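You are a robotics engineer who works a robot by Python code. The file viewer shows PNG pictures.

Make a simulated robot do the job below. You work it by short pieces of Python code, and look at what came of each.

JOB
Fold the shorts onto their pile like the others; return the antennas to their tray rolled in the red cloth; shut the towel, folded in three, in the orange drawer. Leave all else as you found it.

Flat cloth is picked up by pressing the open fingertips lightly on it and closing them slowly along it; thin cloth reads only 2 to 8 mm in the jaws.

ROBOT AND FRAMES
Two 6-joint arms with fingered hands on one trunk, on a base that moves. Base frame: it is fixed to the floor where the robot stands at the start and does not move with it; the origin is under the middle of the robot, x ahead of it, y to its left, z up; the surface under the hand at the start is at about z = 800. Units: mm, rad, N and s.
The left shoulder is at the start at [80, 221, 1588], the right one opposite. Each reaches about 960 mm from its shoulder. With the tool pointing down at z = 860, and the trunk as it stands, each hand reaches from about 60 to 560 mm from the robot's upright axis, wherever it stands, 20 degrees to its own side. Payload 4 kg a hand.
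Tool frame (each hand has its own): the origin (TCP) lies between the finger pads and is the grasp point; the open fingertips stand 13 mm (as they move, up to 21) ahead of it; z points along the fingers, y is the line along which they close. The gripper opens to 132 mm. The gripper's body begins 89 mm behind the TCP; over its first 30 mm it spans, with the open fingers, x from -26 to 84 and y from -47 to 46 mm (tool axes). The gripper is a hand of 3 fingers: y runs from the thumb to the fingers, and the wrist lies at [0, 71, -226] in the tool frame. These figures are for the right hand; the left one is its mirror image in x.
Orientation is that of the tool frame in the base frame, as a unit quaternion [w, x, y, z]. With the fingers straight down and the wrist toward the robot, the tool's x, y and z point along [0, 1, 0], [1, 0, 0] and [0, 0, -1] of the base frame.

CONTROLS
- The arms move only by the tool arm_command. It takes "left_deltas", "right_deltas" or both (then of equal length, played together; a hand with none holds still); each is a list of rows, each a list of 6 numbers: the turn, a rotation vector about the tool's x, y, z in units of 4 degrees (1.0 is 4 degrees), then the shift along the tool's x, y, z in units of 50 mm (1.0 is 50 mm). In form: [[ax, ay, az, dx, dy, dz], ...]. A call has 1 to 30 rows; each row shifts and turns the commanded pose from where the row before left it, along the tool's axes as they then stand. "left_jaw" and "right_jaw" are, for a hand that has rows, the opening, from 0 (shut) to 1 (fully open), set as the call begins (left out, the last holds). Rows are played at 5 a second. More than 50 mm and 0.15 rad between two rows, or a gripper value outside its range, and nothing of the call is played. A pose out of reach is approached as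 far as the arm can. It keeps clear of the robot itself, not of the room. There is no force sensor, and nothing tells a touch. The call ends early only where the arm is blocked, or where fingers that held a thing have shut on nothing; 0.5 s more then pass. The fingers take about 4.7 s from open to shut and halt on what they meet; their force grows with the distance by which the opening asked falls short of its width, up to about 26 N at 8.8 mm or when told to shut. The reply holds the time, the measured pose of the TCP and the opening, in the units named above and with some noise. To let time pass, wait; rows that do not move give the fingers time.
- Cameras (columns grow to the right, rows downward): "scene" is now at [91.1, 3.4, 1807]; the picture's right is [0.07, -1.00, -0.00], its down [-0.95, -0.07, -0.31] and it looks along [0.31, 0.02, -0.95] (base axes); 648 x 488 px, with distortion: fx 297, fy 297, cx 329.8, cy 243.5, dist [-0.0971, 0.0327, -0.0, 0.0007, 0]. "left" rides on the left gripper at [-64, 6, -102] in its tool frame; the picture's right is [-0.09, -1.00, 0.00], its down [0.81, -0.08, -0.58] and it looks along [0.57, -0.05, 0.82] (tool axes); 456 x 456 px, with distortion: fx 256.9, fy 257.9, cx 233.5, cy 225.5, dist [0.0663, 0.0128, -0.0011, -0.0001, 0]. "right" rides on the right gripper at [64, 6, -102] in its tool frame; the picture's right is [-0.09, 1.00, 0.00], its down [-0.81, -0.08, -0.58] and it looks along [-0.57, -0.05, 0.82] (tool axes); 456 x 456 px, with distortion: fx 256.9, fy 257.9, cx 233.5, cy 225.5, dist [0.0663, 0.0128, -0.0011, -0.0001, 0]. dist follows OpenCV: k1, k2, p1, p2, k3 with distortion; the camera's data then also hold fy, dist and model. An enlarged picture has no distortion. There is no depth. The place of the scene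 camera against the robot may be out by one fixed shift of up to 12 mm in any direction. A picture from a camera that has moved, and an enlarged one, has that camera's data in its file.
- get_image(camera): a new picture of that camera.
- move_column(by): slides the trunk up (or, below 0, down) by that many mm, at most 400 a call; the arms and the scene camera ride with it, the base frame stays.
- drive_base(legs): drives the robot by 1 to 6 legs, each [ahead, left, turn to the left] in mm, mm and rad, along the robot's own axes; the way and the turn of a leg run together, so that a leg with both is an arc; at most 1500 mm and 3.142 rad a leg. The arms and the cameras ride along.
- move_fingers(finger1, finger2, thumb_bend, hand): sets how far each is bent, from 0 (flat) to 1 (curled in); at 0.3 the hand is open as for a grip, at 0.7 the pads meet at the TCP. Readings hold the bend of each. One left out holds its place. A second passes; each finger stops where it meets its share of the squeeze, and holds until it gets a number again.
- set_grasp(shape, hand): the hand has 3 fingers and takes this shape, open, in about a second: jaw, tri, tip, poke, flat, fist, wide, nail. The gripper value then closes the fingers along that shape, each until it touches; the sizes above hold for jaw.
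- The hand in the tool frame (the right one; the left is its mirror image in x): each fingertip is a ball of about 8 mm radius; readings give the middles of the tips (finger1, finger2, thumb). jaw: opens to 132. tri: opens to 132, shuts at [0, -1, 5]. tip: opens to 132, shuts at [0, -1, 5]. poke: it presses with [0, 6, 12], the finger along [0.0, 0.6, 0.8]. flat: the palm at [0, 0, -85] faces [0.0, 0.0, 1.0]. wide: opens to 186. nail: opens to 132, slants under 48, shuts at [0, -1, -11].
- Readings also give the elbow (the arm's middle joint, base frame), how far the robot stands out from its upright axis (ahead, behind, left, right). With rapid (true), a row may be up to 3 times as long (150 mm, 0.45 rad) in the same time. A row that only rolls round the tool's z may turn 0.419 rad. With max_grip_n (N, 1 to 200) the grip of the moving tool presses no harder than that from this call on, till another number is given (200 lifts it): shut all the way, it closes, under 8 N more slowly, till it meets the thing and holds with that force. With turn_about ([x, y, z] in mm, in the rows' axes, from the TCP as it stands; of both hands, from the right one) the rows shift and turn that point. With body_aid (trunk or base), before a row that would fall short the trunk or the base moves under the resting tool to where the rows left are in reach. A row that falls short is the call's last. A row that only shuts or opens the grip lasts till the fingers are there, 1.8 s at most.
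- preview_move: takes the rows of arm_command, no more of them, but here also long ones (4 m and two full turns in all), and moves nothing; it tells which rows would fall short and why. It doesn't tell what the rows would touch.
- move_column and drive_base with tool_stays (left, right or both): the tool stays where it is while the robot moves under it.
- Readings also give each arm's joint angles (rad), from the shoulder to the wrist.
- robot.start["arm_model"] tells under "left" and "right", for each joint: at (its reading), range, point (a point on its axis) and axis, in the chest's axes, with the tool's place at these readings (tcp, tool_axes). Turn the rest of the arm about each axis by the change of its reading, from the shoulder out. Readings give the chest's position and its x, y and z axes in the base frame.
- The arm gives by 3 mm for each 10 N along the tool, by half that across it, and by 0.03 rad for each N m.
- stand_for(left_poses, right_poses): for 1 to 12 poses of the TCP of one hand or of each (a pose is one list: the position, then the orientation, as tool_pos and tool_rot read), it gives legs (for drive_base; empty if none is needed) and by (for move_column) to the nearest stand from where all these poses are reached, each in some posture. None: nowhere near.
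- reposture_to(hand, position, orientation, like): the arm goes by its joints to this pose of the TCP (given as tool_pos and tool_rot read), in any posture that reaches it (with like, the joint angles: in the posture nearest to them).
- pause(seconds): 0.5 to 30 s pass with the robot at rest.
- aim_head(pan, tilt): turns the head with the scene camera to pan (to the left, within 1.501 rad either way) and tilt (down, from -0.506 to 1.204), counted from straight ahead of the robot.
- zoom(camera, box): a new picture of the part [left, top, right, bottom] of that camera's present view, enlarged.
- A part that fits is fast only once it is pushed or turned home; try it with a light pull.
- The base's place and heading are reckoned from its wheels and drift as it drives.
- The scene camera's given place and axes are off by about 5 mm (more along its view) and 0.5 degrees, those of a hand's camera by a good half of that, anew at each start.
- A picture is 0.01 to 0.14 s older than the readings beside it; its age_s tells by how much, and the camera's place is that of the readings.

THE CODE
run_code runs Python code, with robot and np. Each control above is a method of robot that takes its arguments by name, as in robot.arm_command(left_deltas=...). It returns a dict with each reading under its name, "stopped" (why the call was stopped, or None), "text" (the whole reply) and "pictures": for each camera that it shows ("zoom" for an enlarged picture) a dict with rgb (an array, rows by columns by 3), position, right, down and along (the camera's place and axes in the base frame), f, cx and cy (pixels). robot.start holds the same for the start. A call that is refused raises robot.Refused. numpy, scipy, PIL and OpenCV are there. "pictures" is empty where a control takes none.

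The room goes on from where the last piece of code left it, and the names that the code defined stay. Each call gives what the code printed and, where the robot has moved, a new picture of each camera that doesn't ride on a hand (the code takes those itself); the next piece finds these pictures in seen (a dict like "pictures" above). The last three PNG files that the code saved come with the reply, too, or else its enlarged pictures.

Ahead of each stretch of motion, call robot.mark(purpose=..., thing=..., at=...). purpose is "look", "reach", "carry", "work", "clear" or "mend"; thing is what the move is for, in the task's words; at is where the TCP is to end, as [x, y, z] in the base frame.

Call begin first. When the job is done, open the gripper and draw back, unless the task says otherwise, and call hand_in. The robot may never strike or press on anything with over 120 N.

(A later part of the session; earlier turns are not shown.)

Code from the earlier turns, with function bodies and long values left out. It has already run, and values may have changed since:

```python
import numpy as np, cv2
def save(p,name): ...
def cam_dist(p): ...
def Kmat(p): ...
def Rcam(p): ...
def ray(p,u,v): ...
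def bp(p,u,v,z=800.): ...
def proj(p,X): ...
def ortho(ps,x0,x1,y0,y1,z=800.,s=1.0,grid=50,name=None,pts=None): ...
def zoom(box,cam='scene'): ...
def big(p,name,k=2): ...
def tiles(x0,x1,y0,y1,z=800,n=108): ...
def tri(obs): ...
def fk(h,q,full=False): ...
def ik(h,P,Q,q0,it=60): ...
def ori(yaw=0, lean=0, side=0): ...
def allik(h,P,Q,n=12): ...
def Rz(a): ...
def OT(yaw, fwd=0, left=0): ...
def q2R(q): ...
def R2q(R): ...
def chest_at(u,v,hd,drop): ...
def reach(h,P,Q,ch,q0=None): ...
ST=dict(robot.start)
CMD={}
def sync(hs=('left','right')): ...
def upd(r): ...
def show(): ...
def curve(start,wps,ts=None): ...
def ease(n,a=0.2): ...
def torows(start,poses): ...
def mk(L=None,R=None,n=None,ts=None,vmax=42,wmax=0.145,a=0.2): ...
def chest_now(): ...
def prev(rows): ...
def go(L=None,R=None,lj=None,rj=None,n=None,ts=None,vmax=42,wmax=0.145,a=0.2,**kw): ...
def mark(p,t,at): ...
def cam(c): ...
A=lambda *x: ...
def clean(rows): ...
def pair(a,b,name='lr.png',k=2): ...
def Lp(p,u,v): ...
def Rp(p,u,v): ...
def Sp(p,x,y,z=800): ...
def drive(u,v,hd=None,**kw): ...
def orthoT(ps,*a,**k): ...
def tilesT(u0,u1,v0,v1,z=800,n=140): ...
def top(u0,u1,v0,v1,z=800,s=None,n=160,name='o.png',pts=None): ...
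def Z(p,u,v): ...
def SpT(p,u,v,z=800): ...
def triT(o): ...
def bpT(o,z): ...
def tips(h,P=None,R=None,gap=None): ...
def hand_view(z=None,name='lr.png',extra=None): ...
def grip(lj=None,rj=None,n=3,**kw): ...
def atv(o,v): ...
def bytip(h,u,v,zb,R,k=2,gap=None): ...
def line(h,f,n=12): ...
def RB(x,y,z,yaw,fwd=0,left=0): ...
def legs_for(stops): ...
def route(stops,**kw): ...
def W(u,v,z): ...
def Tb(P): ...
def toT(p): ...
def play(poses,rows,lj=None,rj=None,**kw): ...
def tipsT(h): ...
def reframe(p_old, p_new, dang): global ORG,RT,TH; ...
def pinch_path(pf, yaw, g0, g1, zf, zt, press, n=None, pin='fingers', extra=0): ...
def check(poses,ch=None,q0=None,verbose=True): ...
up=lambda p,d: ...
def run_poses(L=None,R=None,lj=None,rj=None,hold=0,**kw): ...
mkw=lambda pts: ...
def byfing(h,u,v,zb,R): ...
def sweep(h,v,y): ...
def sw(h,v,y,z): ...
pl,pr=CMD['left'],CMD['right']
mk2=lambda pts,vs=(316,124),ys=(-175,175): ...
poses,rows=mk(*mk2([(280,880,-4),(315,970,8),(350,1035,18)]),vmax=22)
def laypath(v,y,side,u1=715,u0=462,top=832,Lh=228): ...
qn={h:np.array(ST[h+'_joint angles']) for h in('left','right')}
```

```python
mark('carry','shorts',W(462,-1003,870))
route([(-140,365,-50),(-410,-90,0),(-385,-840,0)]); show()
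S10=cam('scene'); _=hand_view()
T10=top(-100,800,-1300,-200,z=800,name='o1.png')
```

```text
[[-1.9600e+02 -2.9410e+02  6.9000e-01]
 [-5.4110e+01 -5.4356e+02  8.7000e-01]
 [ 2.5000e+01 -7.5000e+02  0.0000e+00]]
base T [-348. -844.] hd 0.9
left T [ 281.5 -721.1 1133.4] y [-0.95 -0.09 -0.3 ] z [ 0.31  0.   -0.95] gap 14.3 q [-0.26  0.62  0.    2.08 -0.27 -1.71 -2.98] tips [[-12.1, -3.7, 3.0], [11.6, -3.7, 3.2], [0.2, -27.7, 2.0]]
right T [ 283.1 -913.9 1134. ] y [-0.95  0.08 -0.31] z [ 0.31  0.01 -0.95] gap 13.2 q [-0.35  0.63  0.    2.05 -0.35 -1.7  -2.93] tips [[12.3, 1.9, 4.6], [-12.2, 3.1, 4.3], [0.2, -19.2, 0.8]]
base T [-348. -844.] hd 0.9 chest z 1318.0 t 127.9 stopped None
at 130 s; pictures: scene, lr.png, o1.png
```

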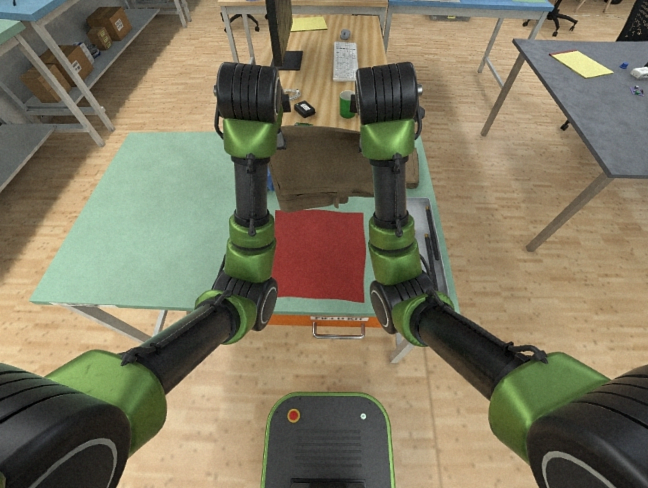

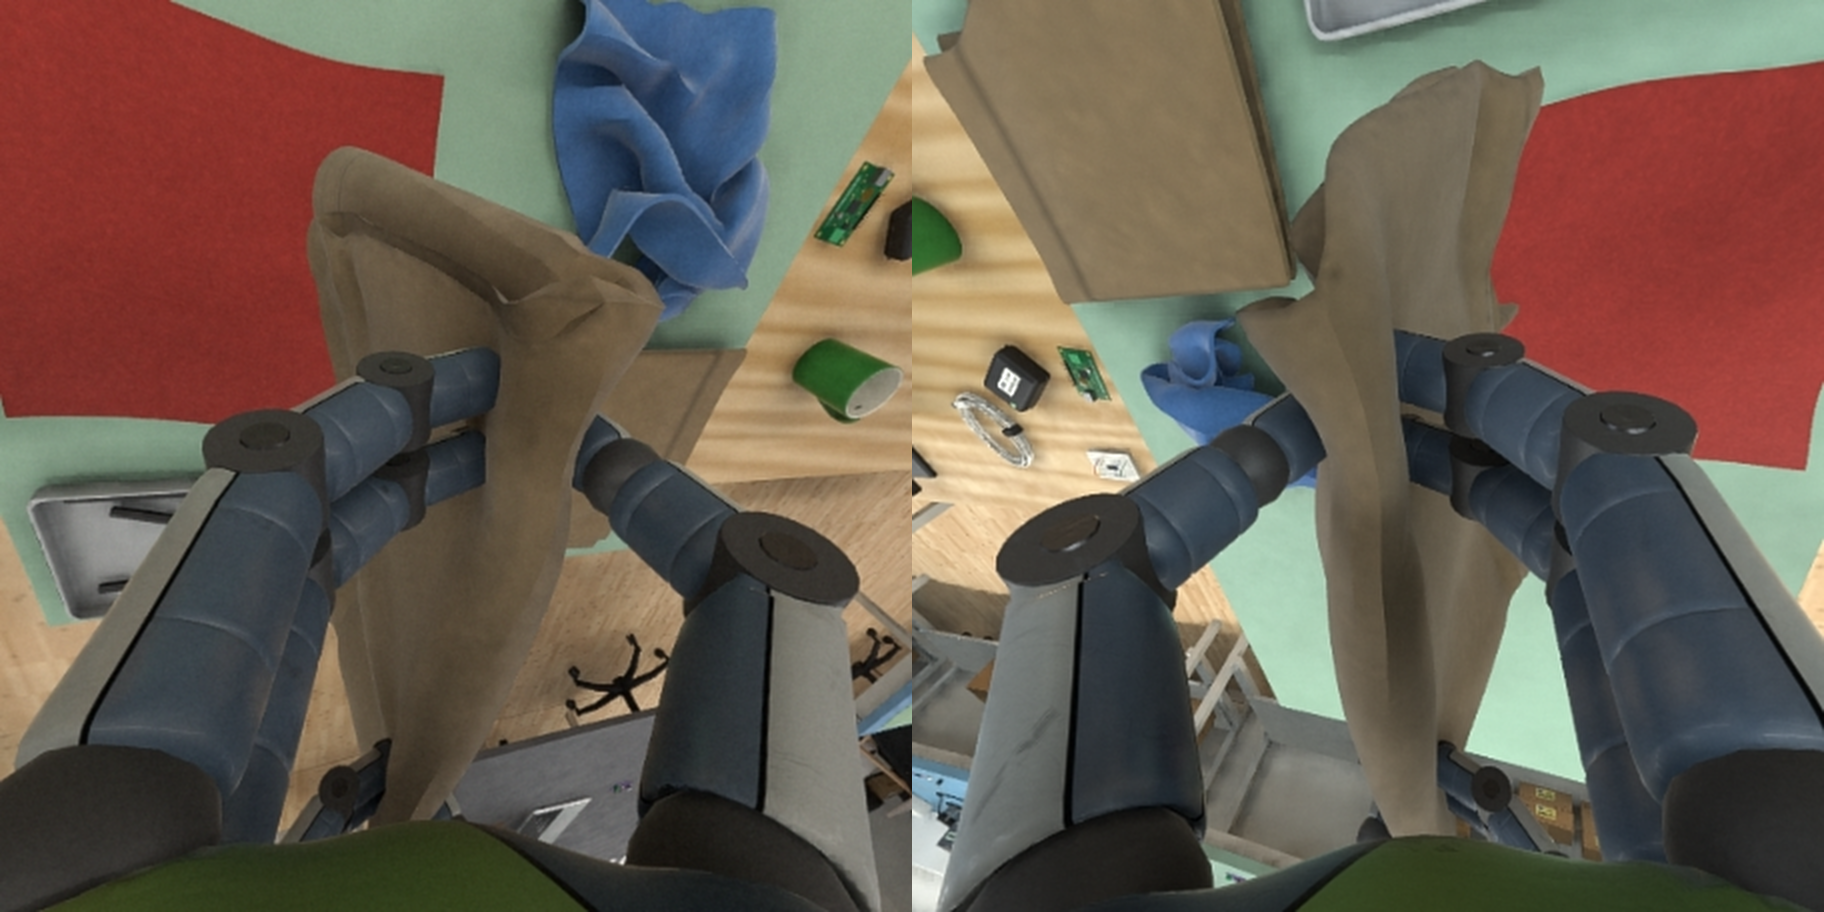

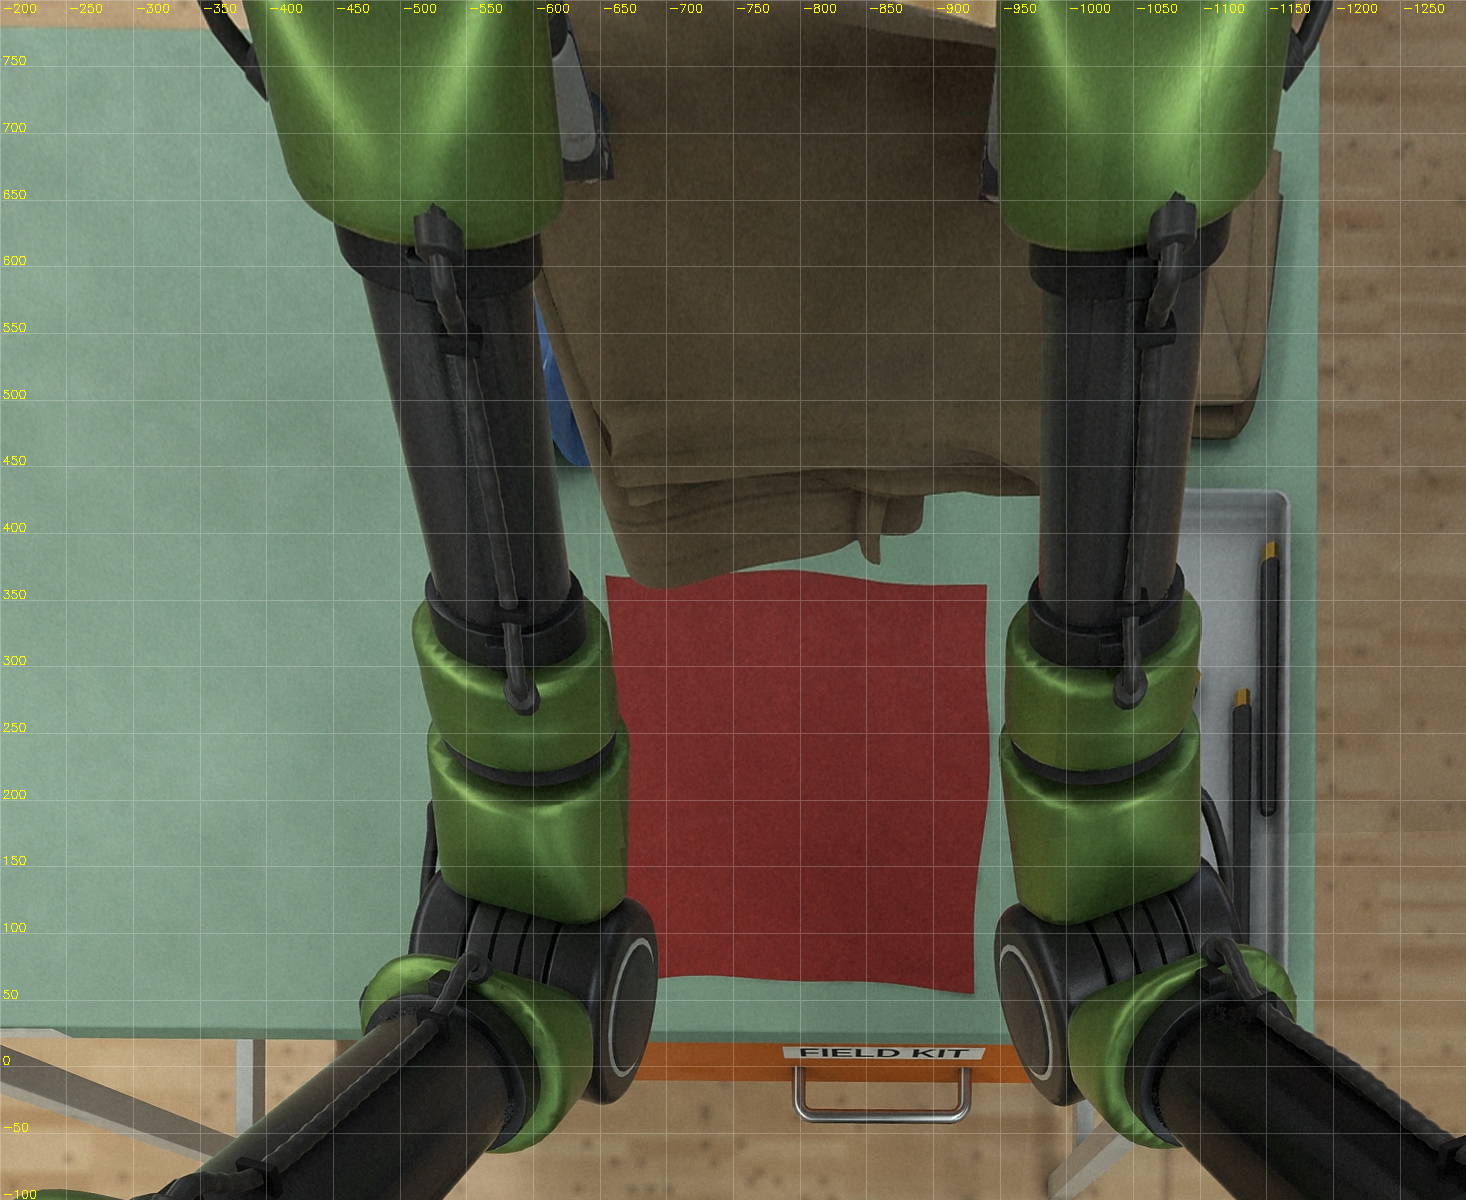

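```python
Ld,Rd=_
reframe((24,-1185),(0,-1200),-0.4); show()
print('wb left',triT([Rp(Rd,1066,302),Lp(Ld,746,349)]))
for nm,uv in dict(wbL=(1066,302),wbR=(925,57),foldL=(1293,277)).items(): print(nm,bpT(Rp(Rd,*uv),832))
print('red',bpT(Lp(Ld,444,76),801),bpT(Lp(Ld,6,417),801),bpT(Rp(Rd,1805,470),801),'table NR',bpT(Lp(Ld,48,626),800))
print('leg foot',Tb(bp(S10,391,362,0)).round(0),Tb(bp(S10,400,363,0)).round(0))
z=zoom([300,290,460,410]); big(z,'z.png')
```

```text
left T [ 254.2 -734.3 1133.4] y [-0.95 -0.09 -0.3 ] z [ 0.31  0.   -0.95] gap 14.3 q [-0.26  0.62  0.    2.08 -0.27 -1.71 -2.98] tips [[-12.1, -3.7, 3.0], [11.6, -3.7, 3.2], [0.2, -27.7, 2.0]]
right T [ 257.2 -927.1 1134. ] y [-0.95  0.07 -0.31] z [ 0.31  0.01 -0.95] gap 13.2 q [-0.35  0.63  0.    2.05 -0.35 -1.7  -2.93] tips [[12.3, 1.9, 4.6], [-12.2, 3.1, 4.3], [0.2, -19.2, 0.8]]
base T [-375. -862.] hd 1.3 chest z 1318.0 t 127.9 stopped None
wb left (array([ 716.3, -851.9,  818.8]), [4.3, 4.3])
wbL [ 706.8 -855.3  832. ]
wbR [  706.3 -1042.5   832. ]
foldL [ 443.2 -868.   832. ]
red [ 333.9 -672.6  801. ] [  31.9 -944.2  801. ] [  36.6 -667.   801. ] table NR [    5.6 -1191.1   800. ]
leg foot [   25. -1159.     0.] [   21. -1205.     0.]
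at 130 s; pictures: z.png
```

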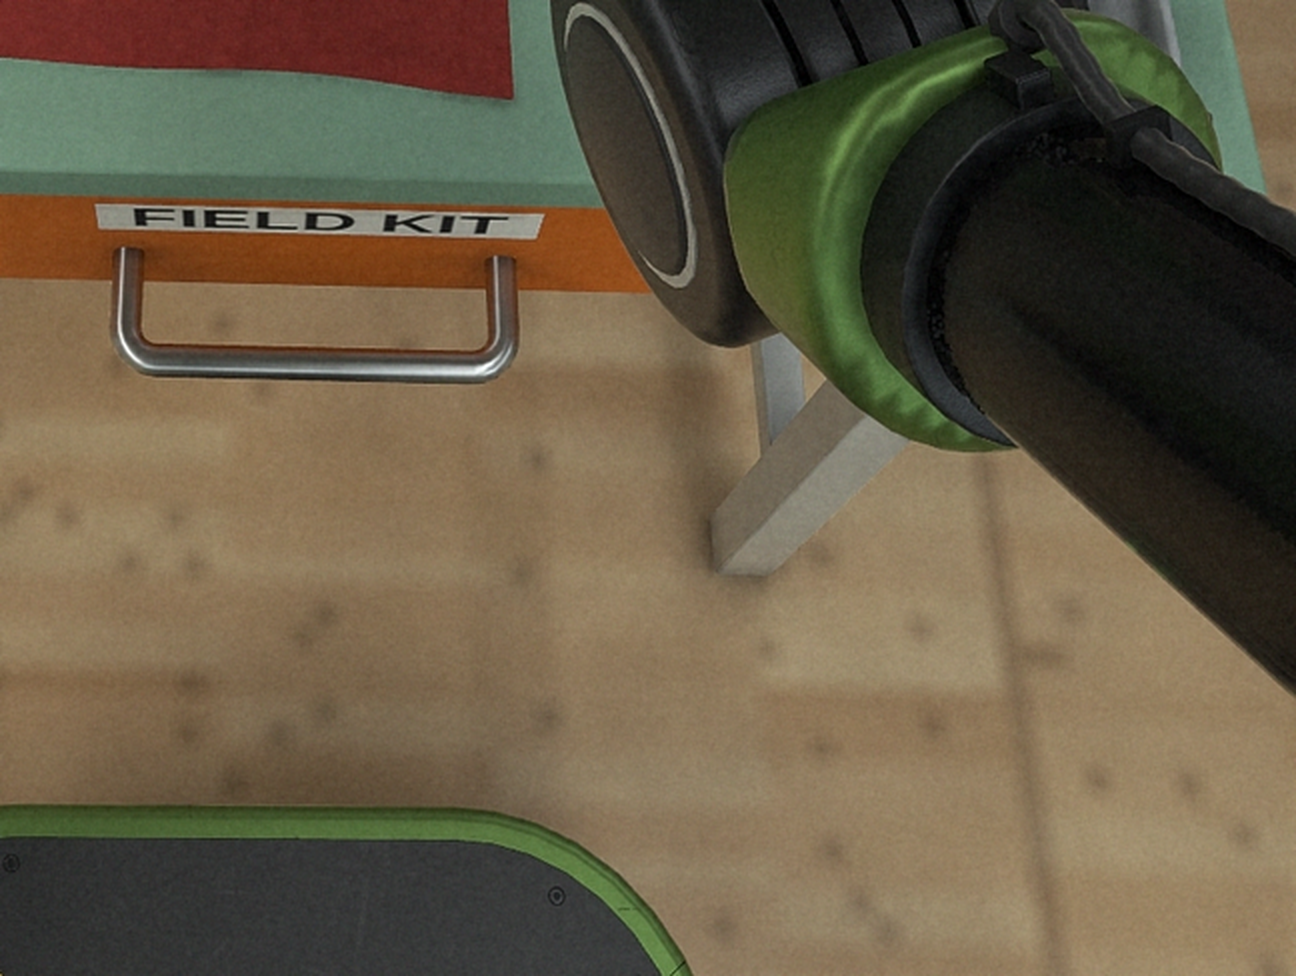

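```python
route([(-200,-872,0)])
vL,vR=-905,-1097
def both(pts): return [[(W(u,v+dv,z),OT(y,f,s)) for u,dv,z,f in pts] for v,y,s in((vL,-175,0),(vR,171,3))]
poses,rows=mk(*both([(500,45,1130,23),(620,5,1115,29),(700,0,1098,33)]),vmax=20,a=.3); check(poses)
if clean(rows): play(poses,rows)
upd(robot.pause(seconds=0.8))
Le,Re=hand_view(); big(zoom([300,80,500,260]),'z.png')
```

```text
[[ 1.745e+02 -1.197e+01 -2.000e-02]]
base T [-204. -873.] hd 0.0
left n 23 maxerr 0.1 bad [] margins [1.42 1.06 0.5  2.21 0.31 0.03] step 0.09 min|j6| 0.74 joint-table 236 end [-0.39  1.11  0.    0.77 -0.66 -0.74 -2.44]
right n 23 maxerr 0.1 bad [] margins [1.54 1.25 0.52 2.52 0.32 0.07] step 0.07 min|j6| 0.81 joint-table 236 end [ 0.    0.92  0.    1.15 -0.11 -0.81 -2.89]
arm-arm 181
left at [ 701.6 -906.5 1097.5] err [ 1.6 -1.5 -0.5] rot 0.008 gap 14.3
right at [  700.8 -1098.1  1097. ] err [ 0.8 -1.1 -1. ] rot 0.009 gap 12.3
at 140 s; pictures: scene, lr.png, z.png
```

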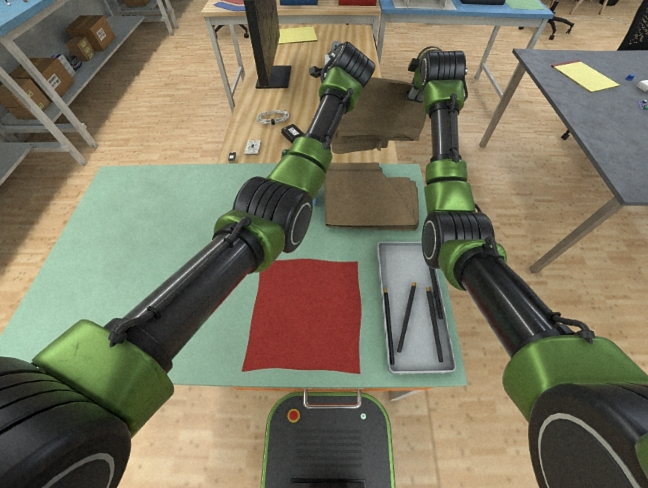

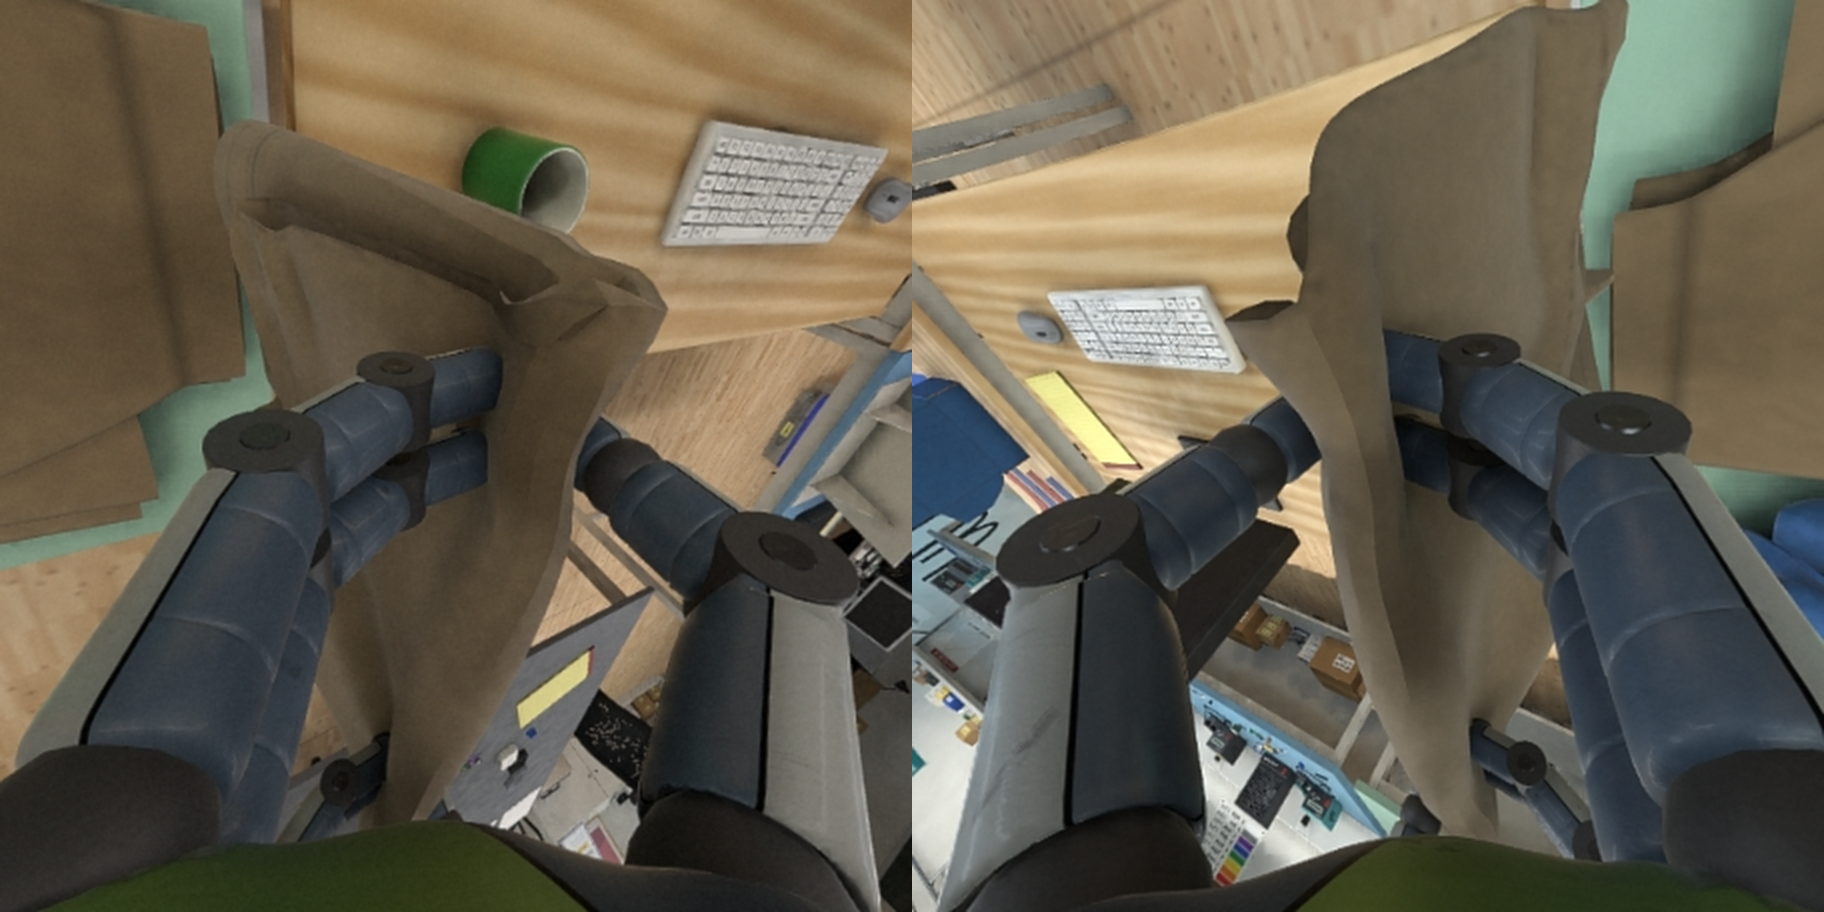

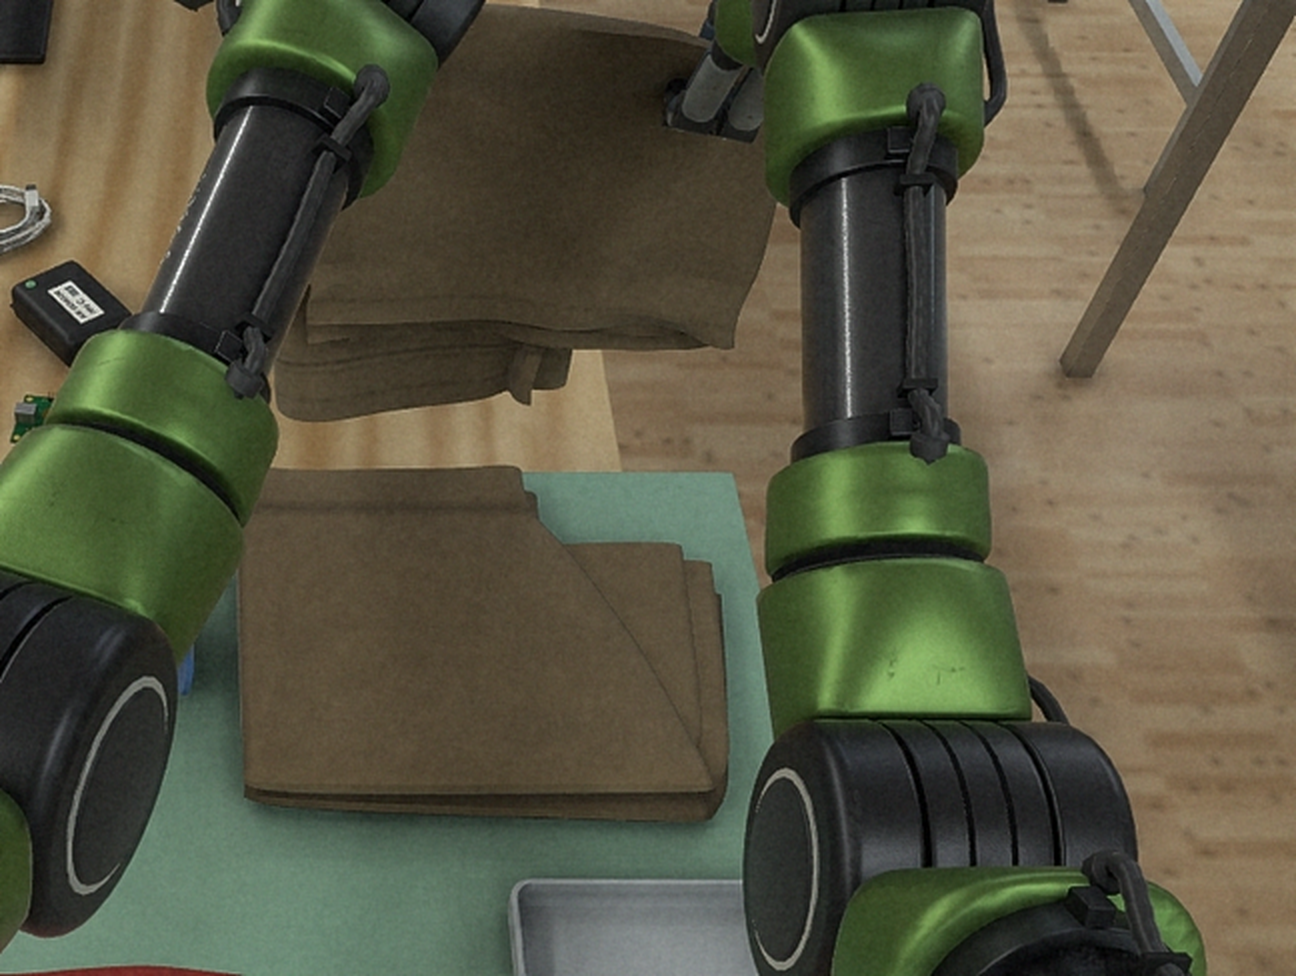

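```python
zz=zoom([300,80,500,260])
print('curl',triT([Z(zz,530,404),Rp(Re,1612,270)]))
print('wb left',triT([Z(zz,292,417),Lp(Le,252,121)]))
print('hem out',triT([Z(zz,734,346),Rp(Re,1622,3)]))
print('pile wbR',triT([Z(zz,520,467),Rp(Re,1614,214),Lp(Le,244,375)]),triT([Rp(Re,1614,214),Lp(Le,244,375)]))
print('pile wbL',bpT(Lp(Le,207,27),830))
for nm,uv in dict(foldL=(246,786),foldR=(714,792),legout=(712,562),legin=(682,545)).items(): print(nm,bpT(Z(zz,*uv),828))
print('pack fold L',triT([Lp(Le,666,307),Rp(Re,1400,835)]), tipsT('left'),tipsT('right'))
```

```text
curl (array([  699.7, -1040.8,   892.7]), [0.1, 0.1])
wb left (array([ 720.8, -885.3,  863.2]), [3.8, 3.8])
hem out (array([  682.6, -1150.5,   952.2]), [2.9, 2.9])
pile wbR (array([  714.9, -1043.8,   823.9]), [2.3, 0.8, 2.9]) (array([  715. , -1043.2,   820.4]), [1.3, 1.3])
pile wbL [ 712.3 -851.7  830. ]
foldL [ 444.9 -860.3  828. ]
foldR [  440.7 -1134.1   828. ]
legout [  624.7 -1161.4   828. ]
legin [  640.  -1144.1   828. ]
pack fold L (array([ 735.6, -872.7, 1126.2]), [10.3, 10.3]) [[ 705.4 -894.1 1096.3]
 [ 707.1 -917.7 1097.3]
 [ 725.8 -904.3 1110.7]] [[  700.6 -1108.9  1090.3]
 [  701.8 -1084.9  1092.6]
 [  717.7 -1101.3  1105.4]]
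at 140 s; pictures: 326_zoom.png
```

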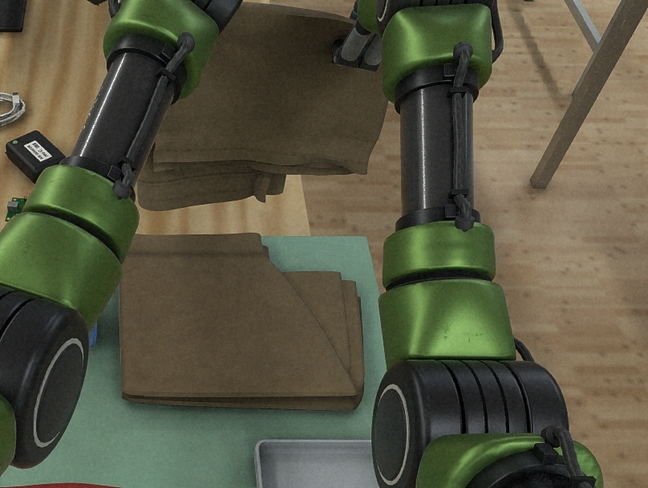

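```python
pts=[(692,6,1078,33),(678,7,1050,33),(600,7,972,38),(520,7,900,44),(490,7,872,46)]
poses,rows=mk(*both(pts),vmax=15,a=.15); check(poses)
if clean(rows): play(poses,rows)
Lf,Rf=hand_view(); zz=zoom([300,130,460,260]); big(zz,'z.png'); T11=top(380,800,-1250,-750,z=838,name='o1.png')
```

```text
left n 24 maxerr 0.1 bad [] margins [1.3  1.08 0.77 1.62 1.25 0.54] step 0.06 min|j6| 0.66 joint-table 164 end [-0.57  0.25  0.    1.48 -1.25 -0.66 -1.86]
right n 24 maxerr 0.1 bad [] margins [1.85 1.2  0.83 2.47 1.19 0.11] step 0.05 min|j6| 0.31 joint-table 154 end [-0.02  0.05  0.    1.74 -0.39 -0.31 -2.59]
arm-arm 180
left at [ 490.3 -898.6  871.9] err [ 0.3 -0.6 -0.1] rot 0.004 gap 14.3
right at [  490.  -1090.3   871.6] err [-0.  -0.3 -0.4] rot 0.006 gap 12.3
at 145 s; pictures: scene, lr.png, z.png, o1.png
```

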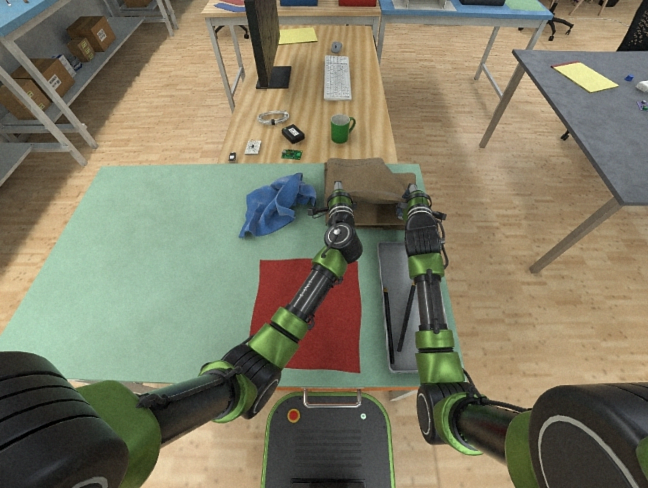

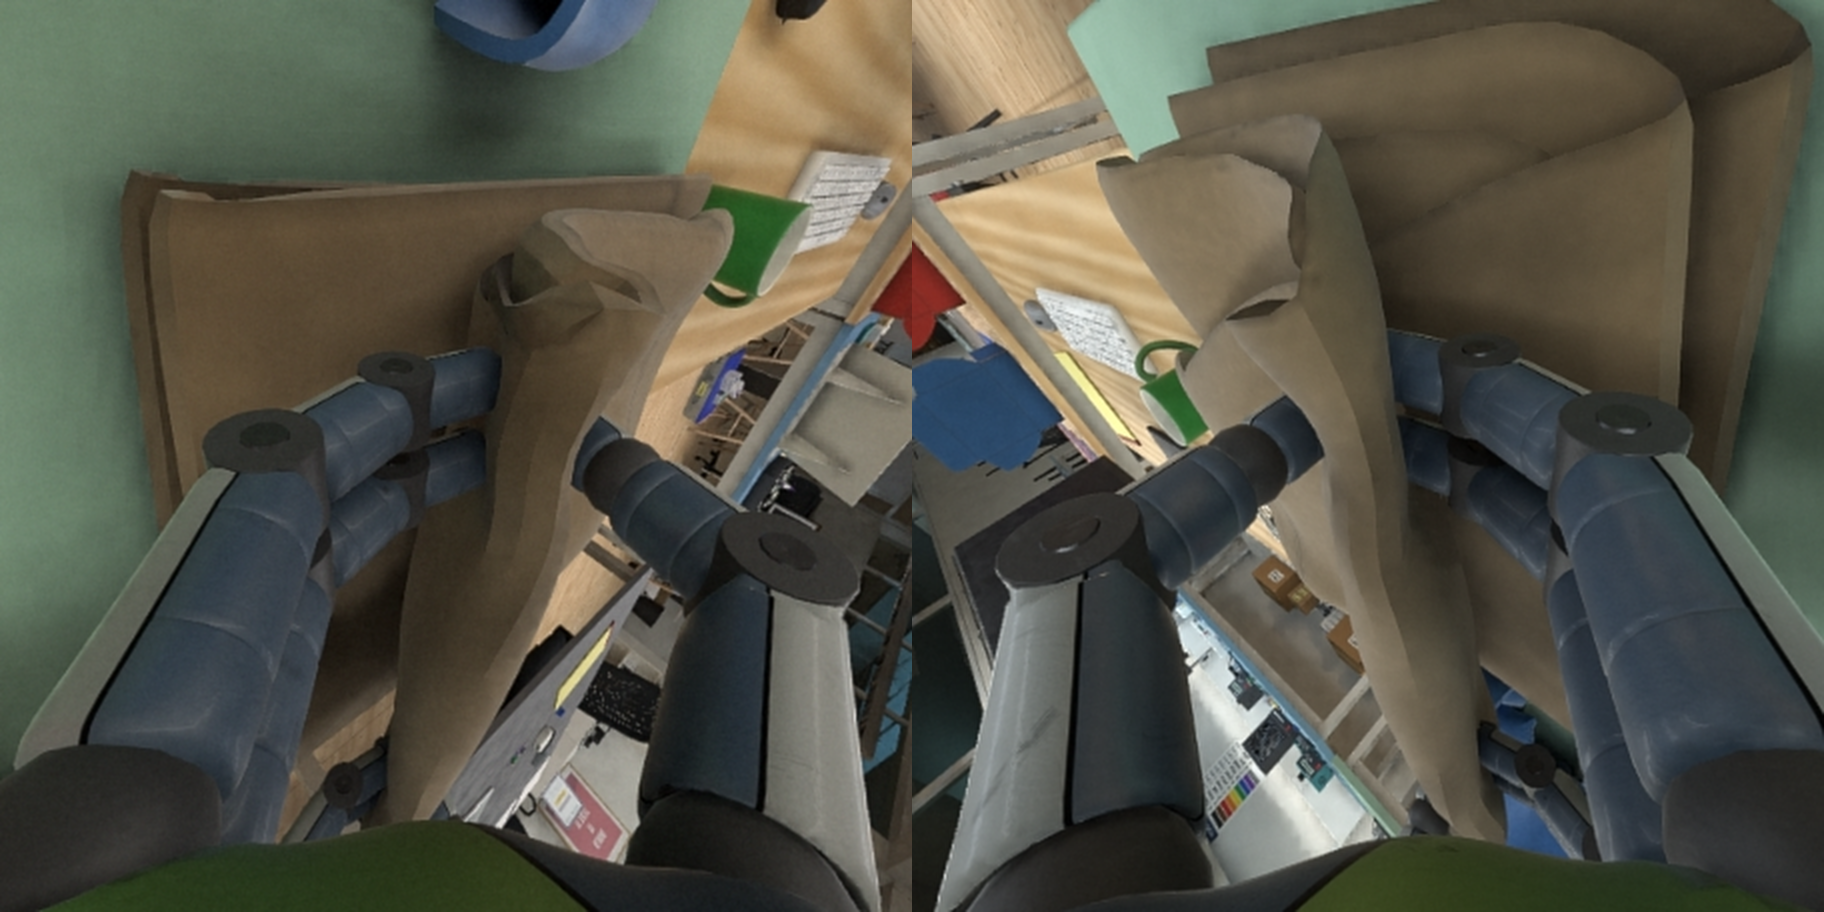

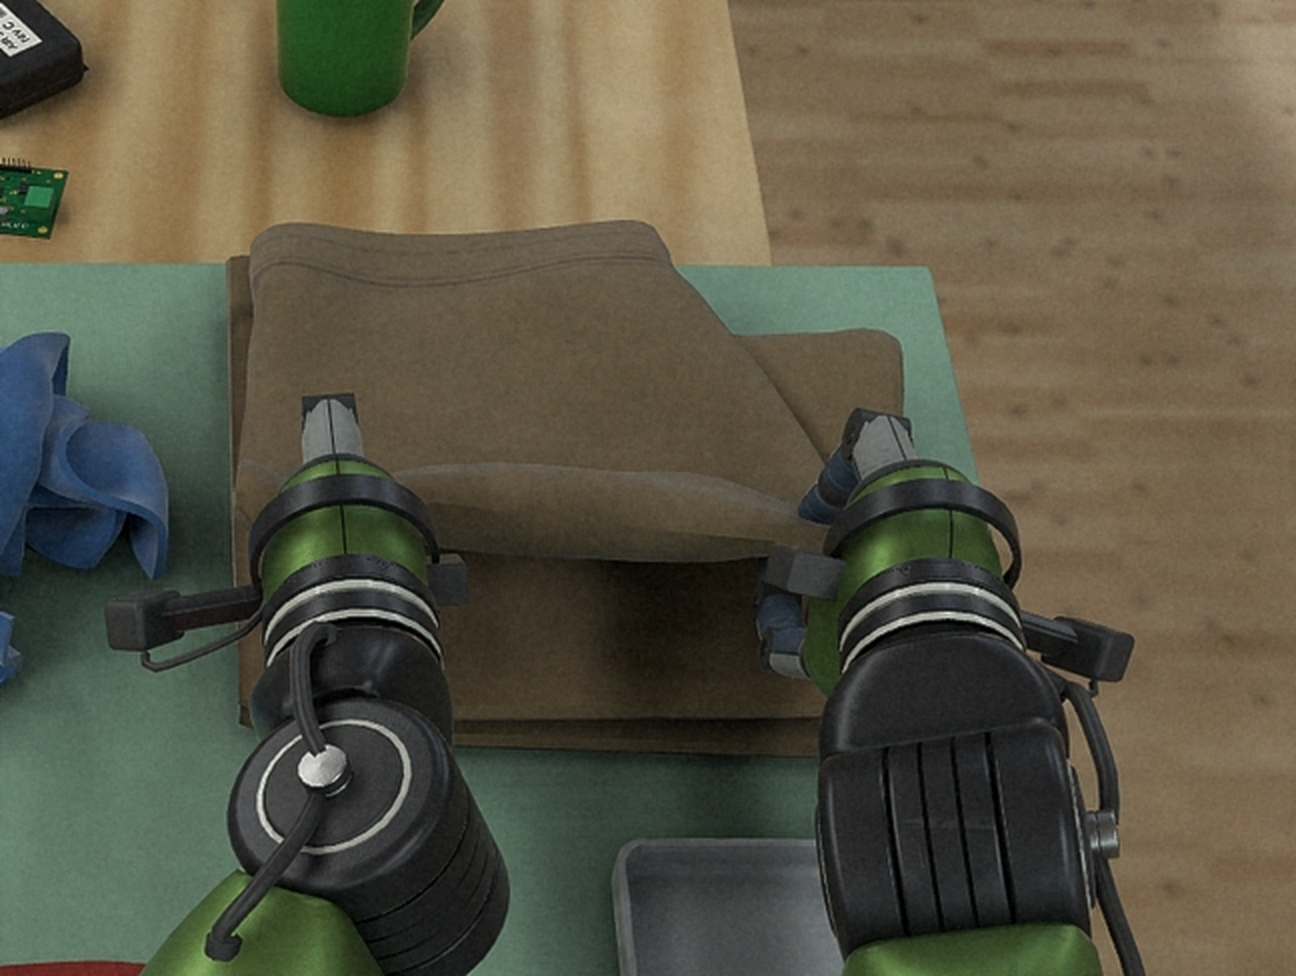

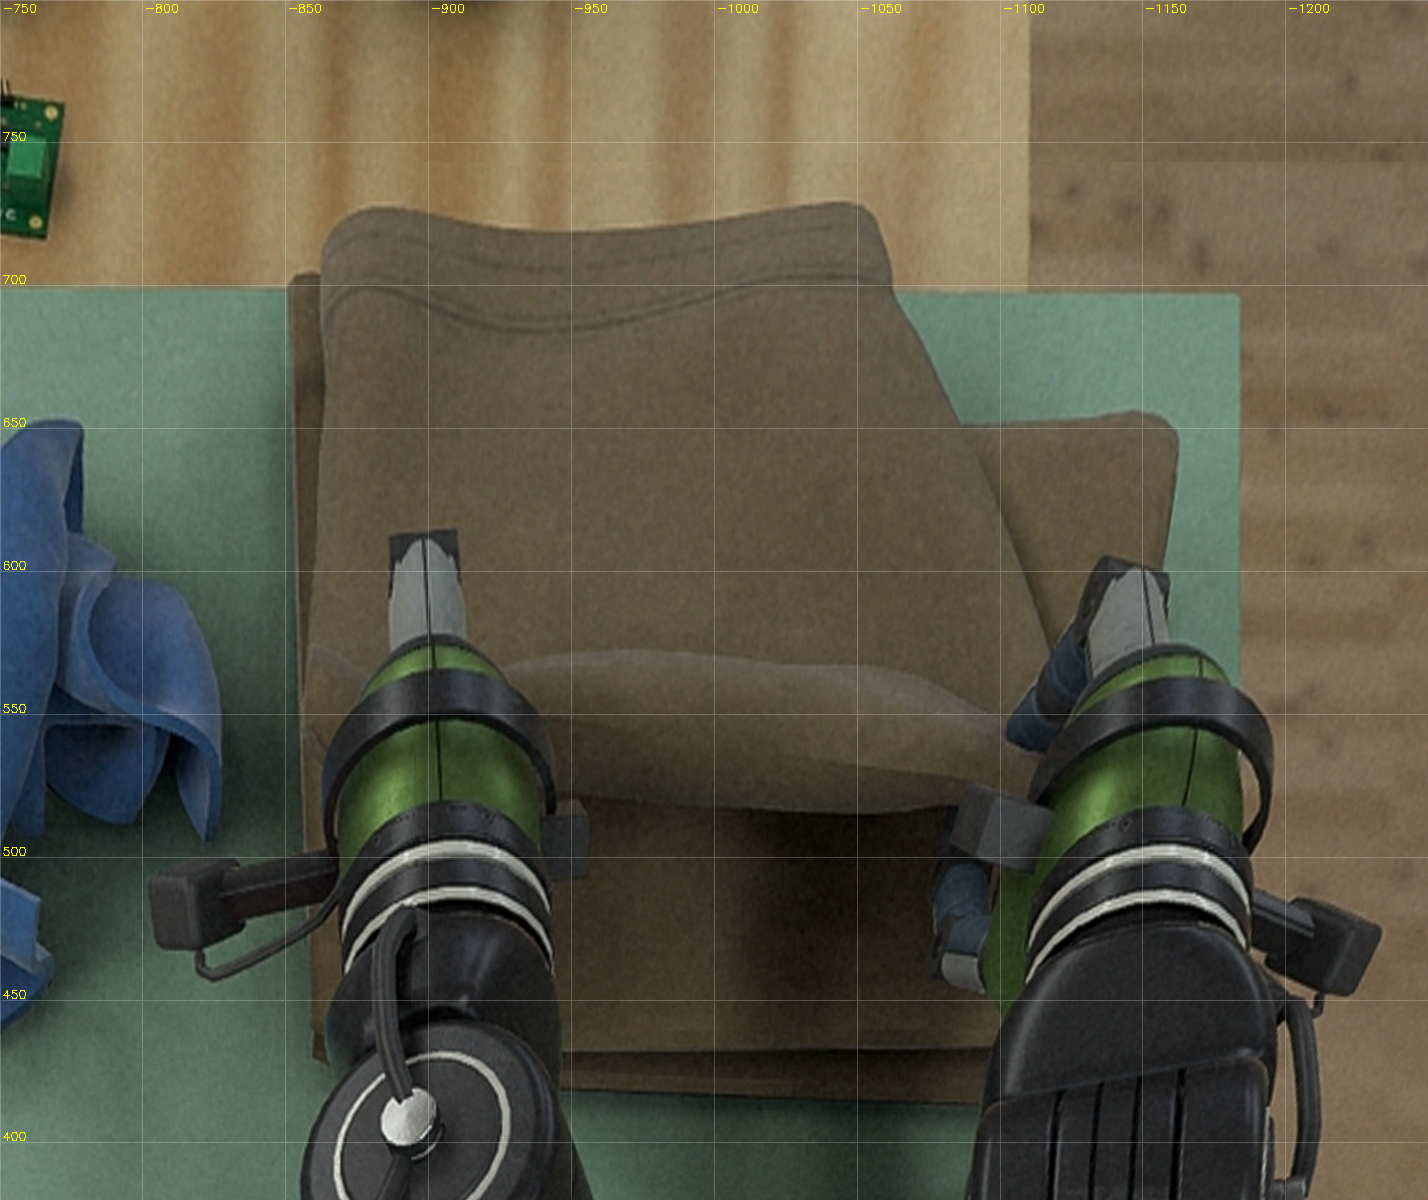

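```python
go(*both([(474,9,861,47),(462,10,856,48)]),n=6)
Lf,Rf=hand_view(); T11=top(380,800,-1250,-750,z=838,name='o1.png'); print(tipsT('left'),tipsT('right'))
```

```text
left at [ 462.2 -895.2  856.3] err [ 0.2 -0.2  0.3] rot 0.008 gap 14.3
right at [  461.1 -1086.1   856.3] err [-0.9  0.9  0.3] rot 0.005 gap 12.3
[[ 466.3 -882.8  856.3]
 [ 467.7 -906.4  857.6]
 [ 482.3 -893.1  875.4]] [[  462.5 -1097.4   850.7]
 [  463.5 -1073.3   853.3]
 [  475.4 -1089.9   870.5]]
at 148 s; pictures: scene, lr.png, o1.png
```

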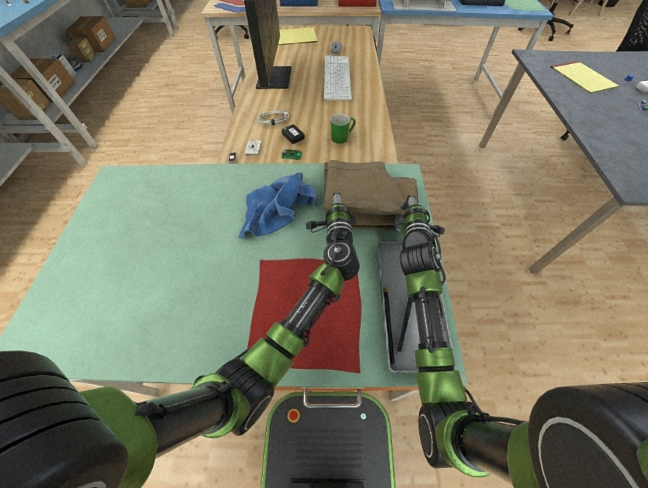

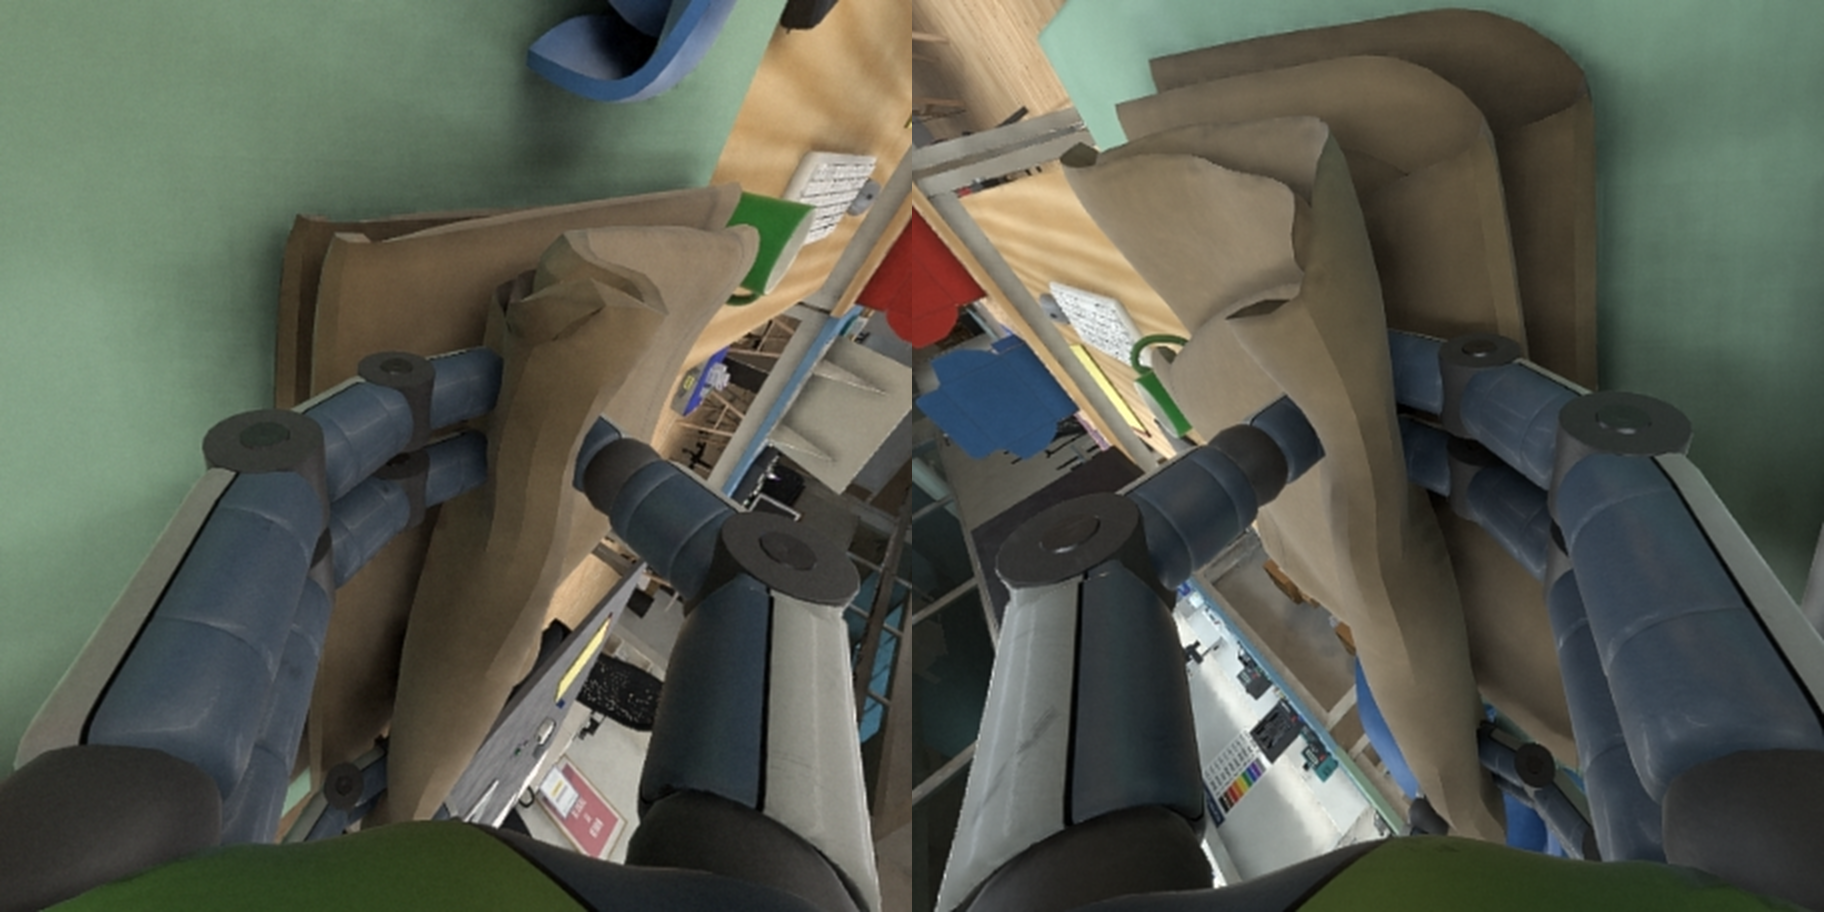

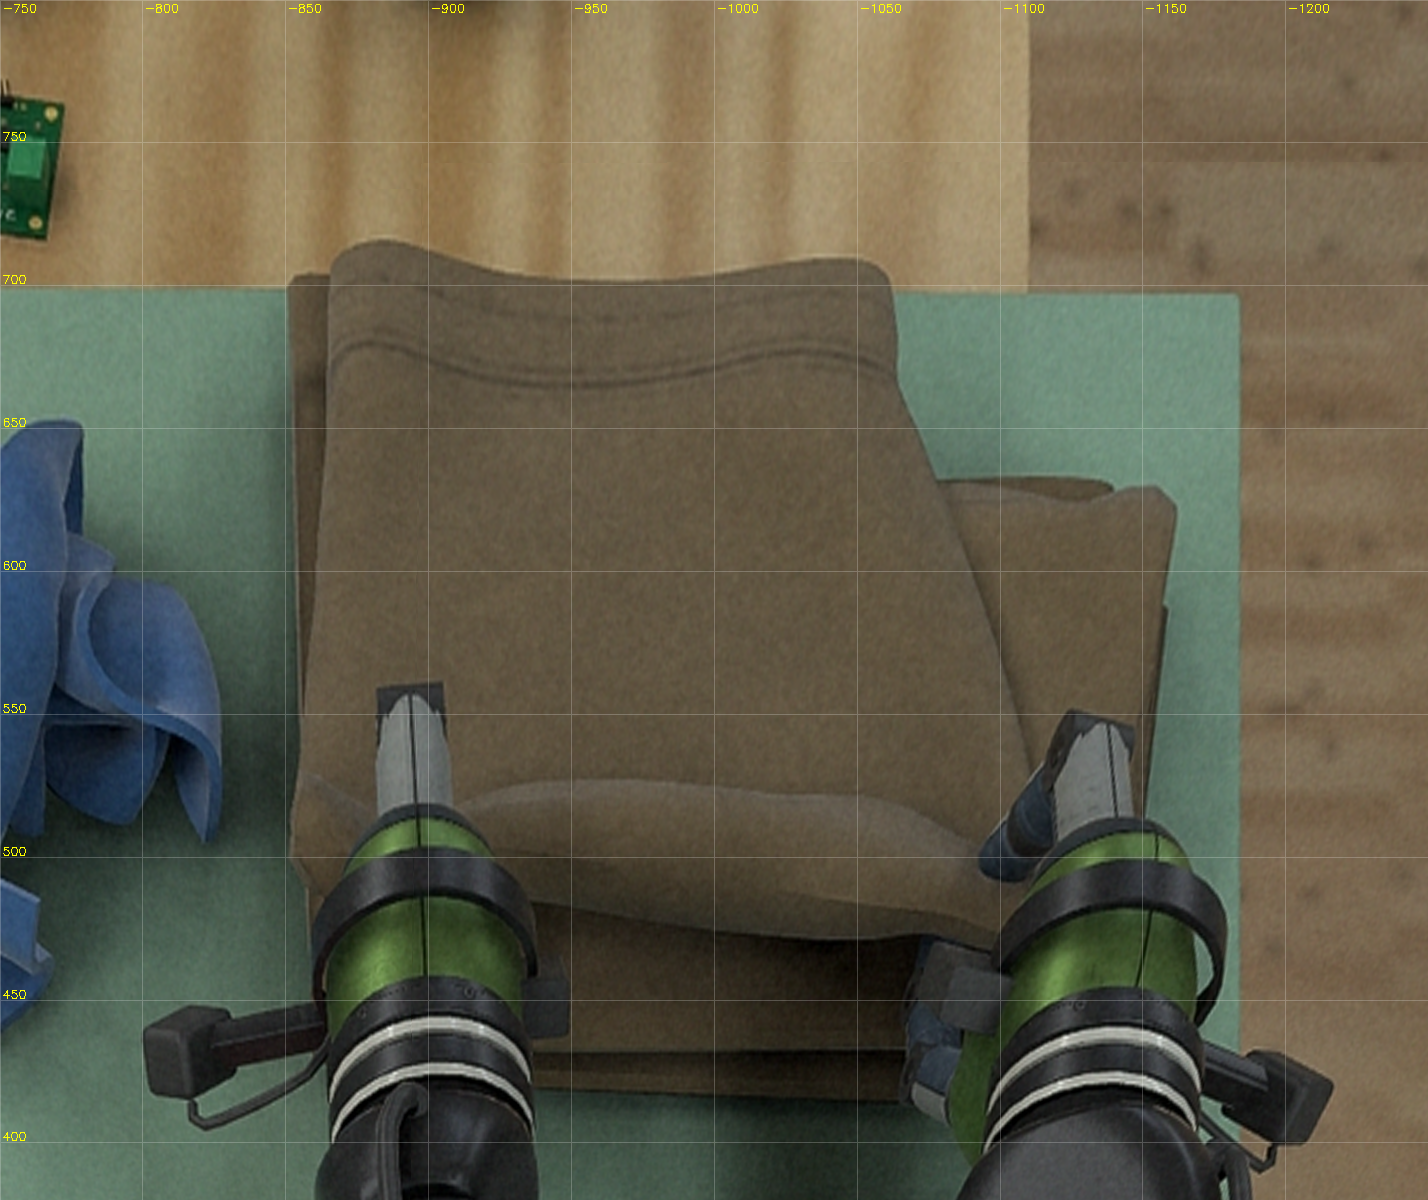

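```python
mark('clear','shorts',W(385,-990,900))
go(*both([(458,10,865,43),(450,10,870,39),(420,10,875,34),(380,10,900,28)]),lj=48,rj=48,n=15,ts=[.25,.48,.75,1],a=.1)
Lf,Rf=hand_view(); T11=top(380,800,-1250,-750,z=840,name='o1.png')
```

```text
left at [ 380.3 -894.5  900.4] err [0.3 0.5 0.4] rot 0.004 gap 49.0
right at [  379.4 -1087.    900.5] err [-0.6 -0.   0.5] rot 0.003 gap 48.4
at 151 s; pictures: scene, lr.png, o1.png
```

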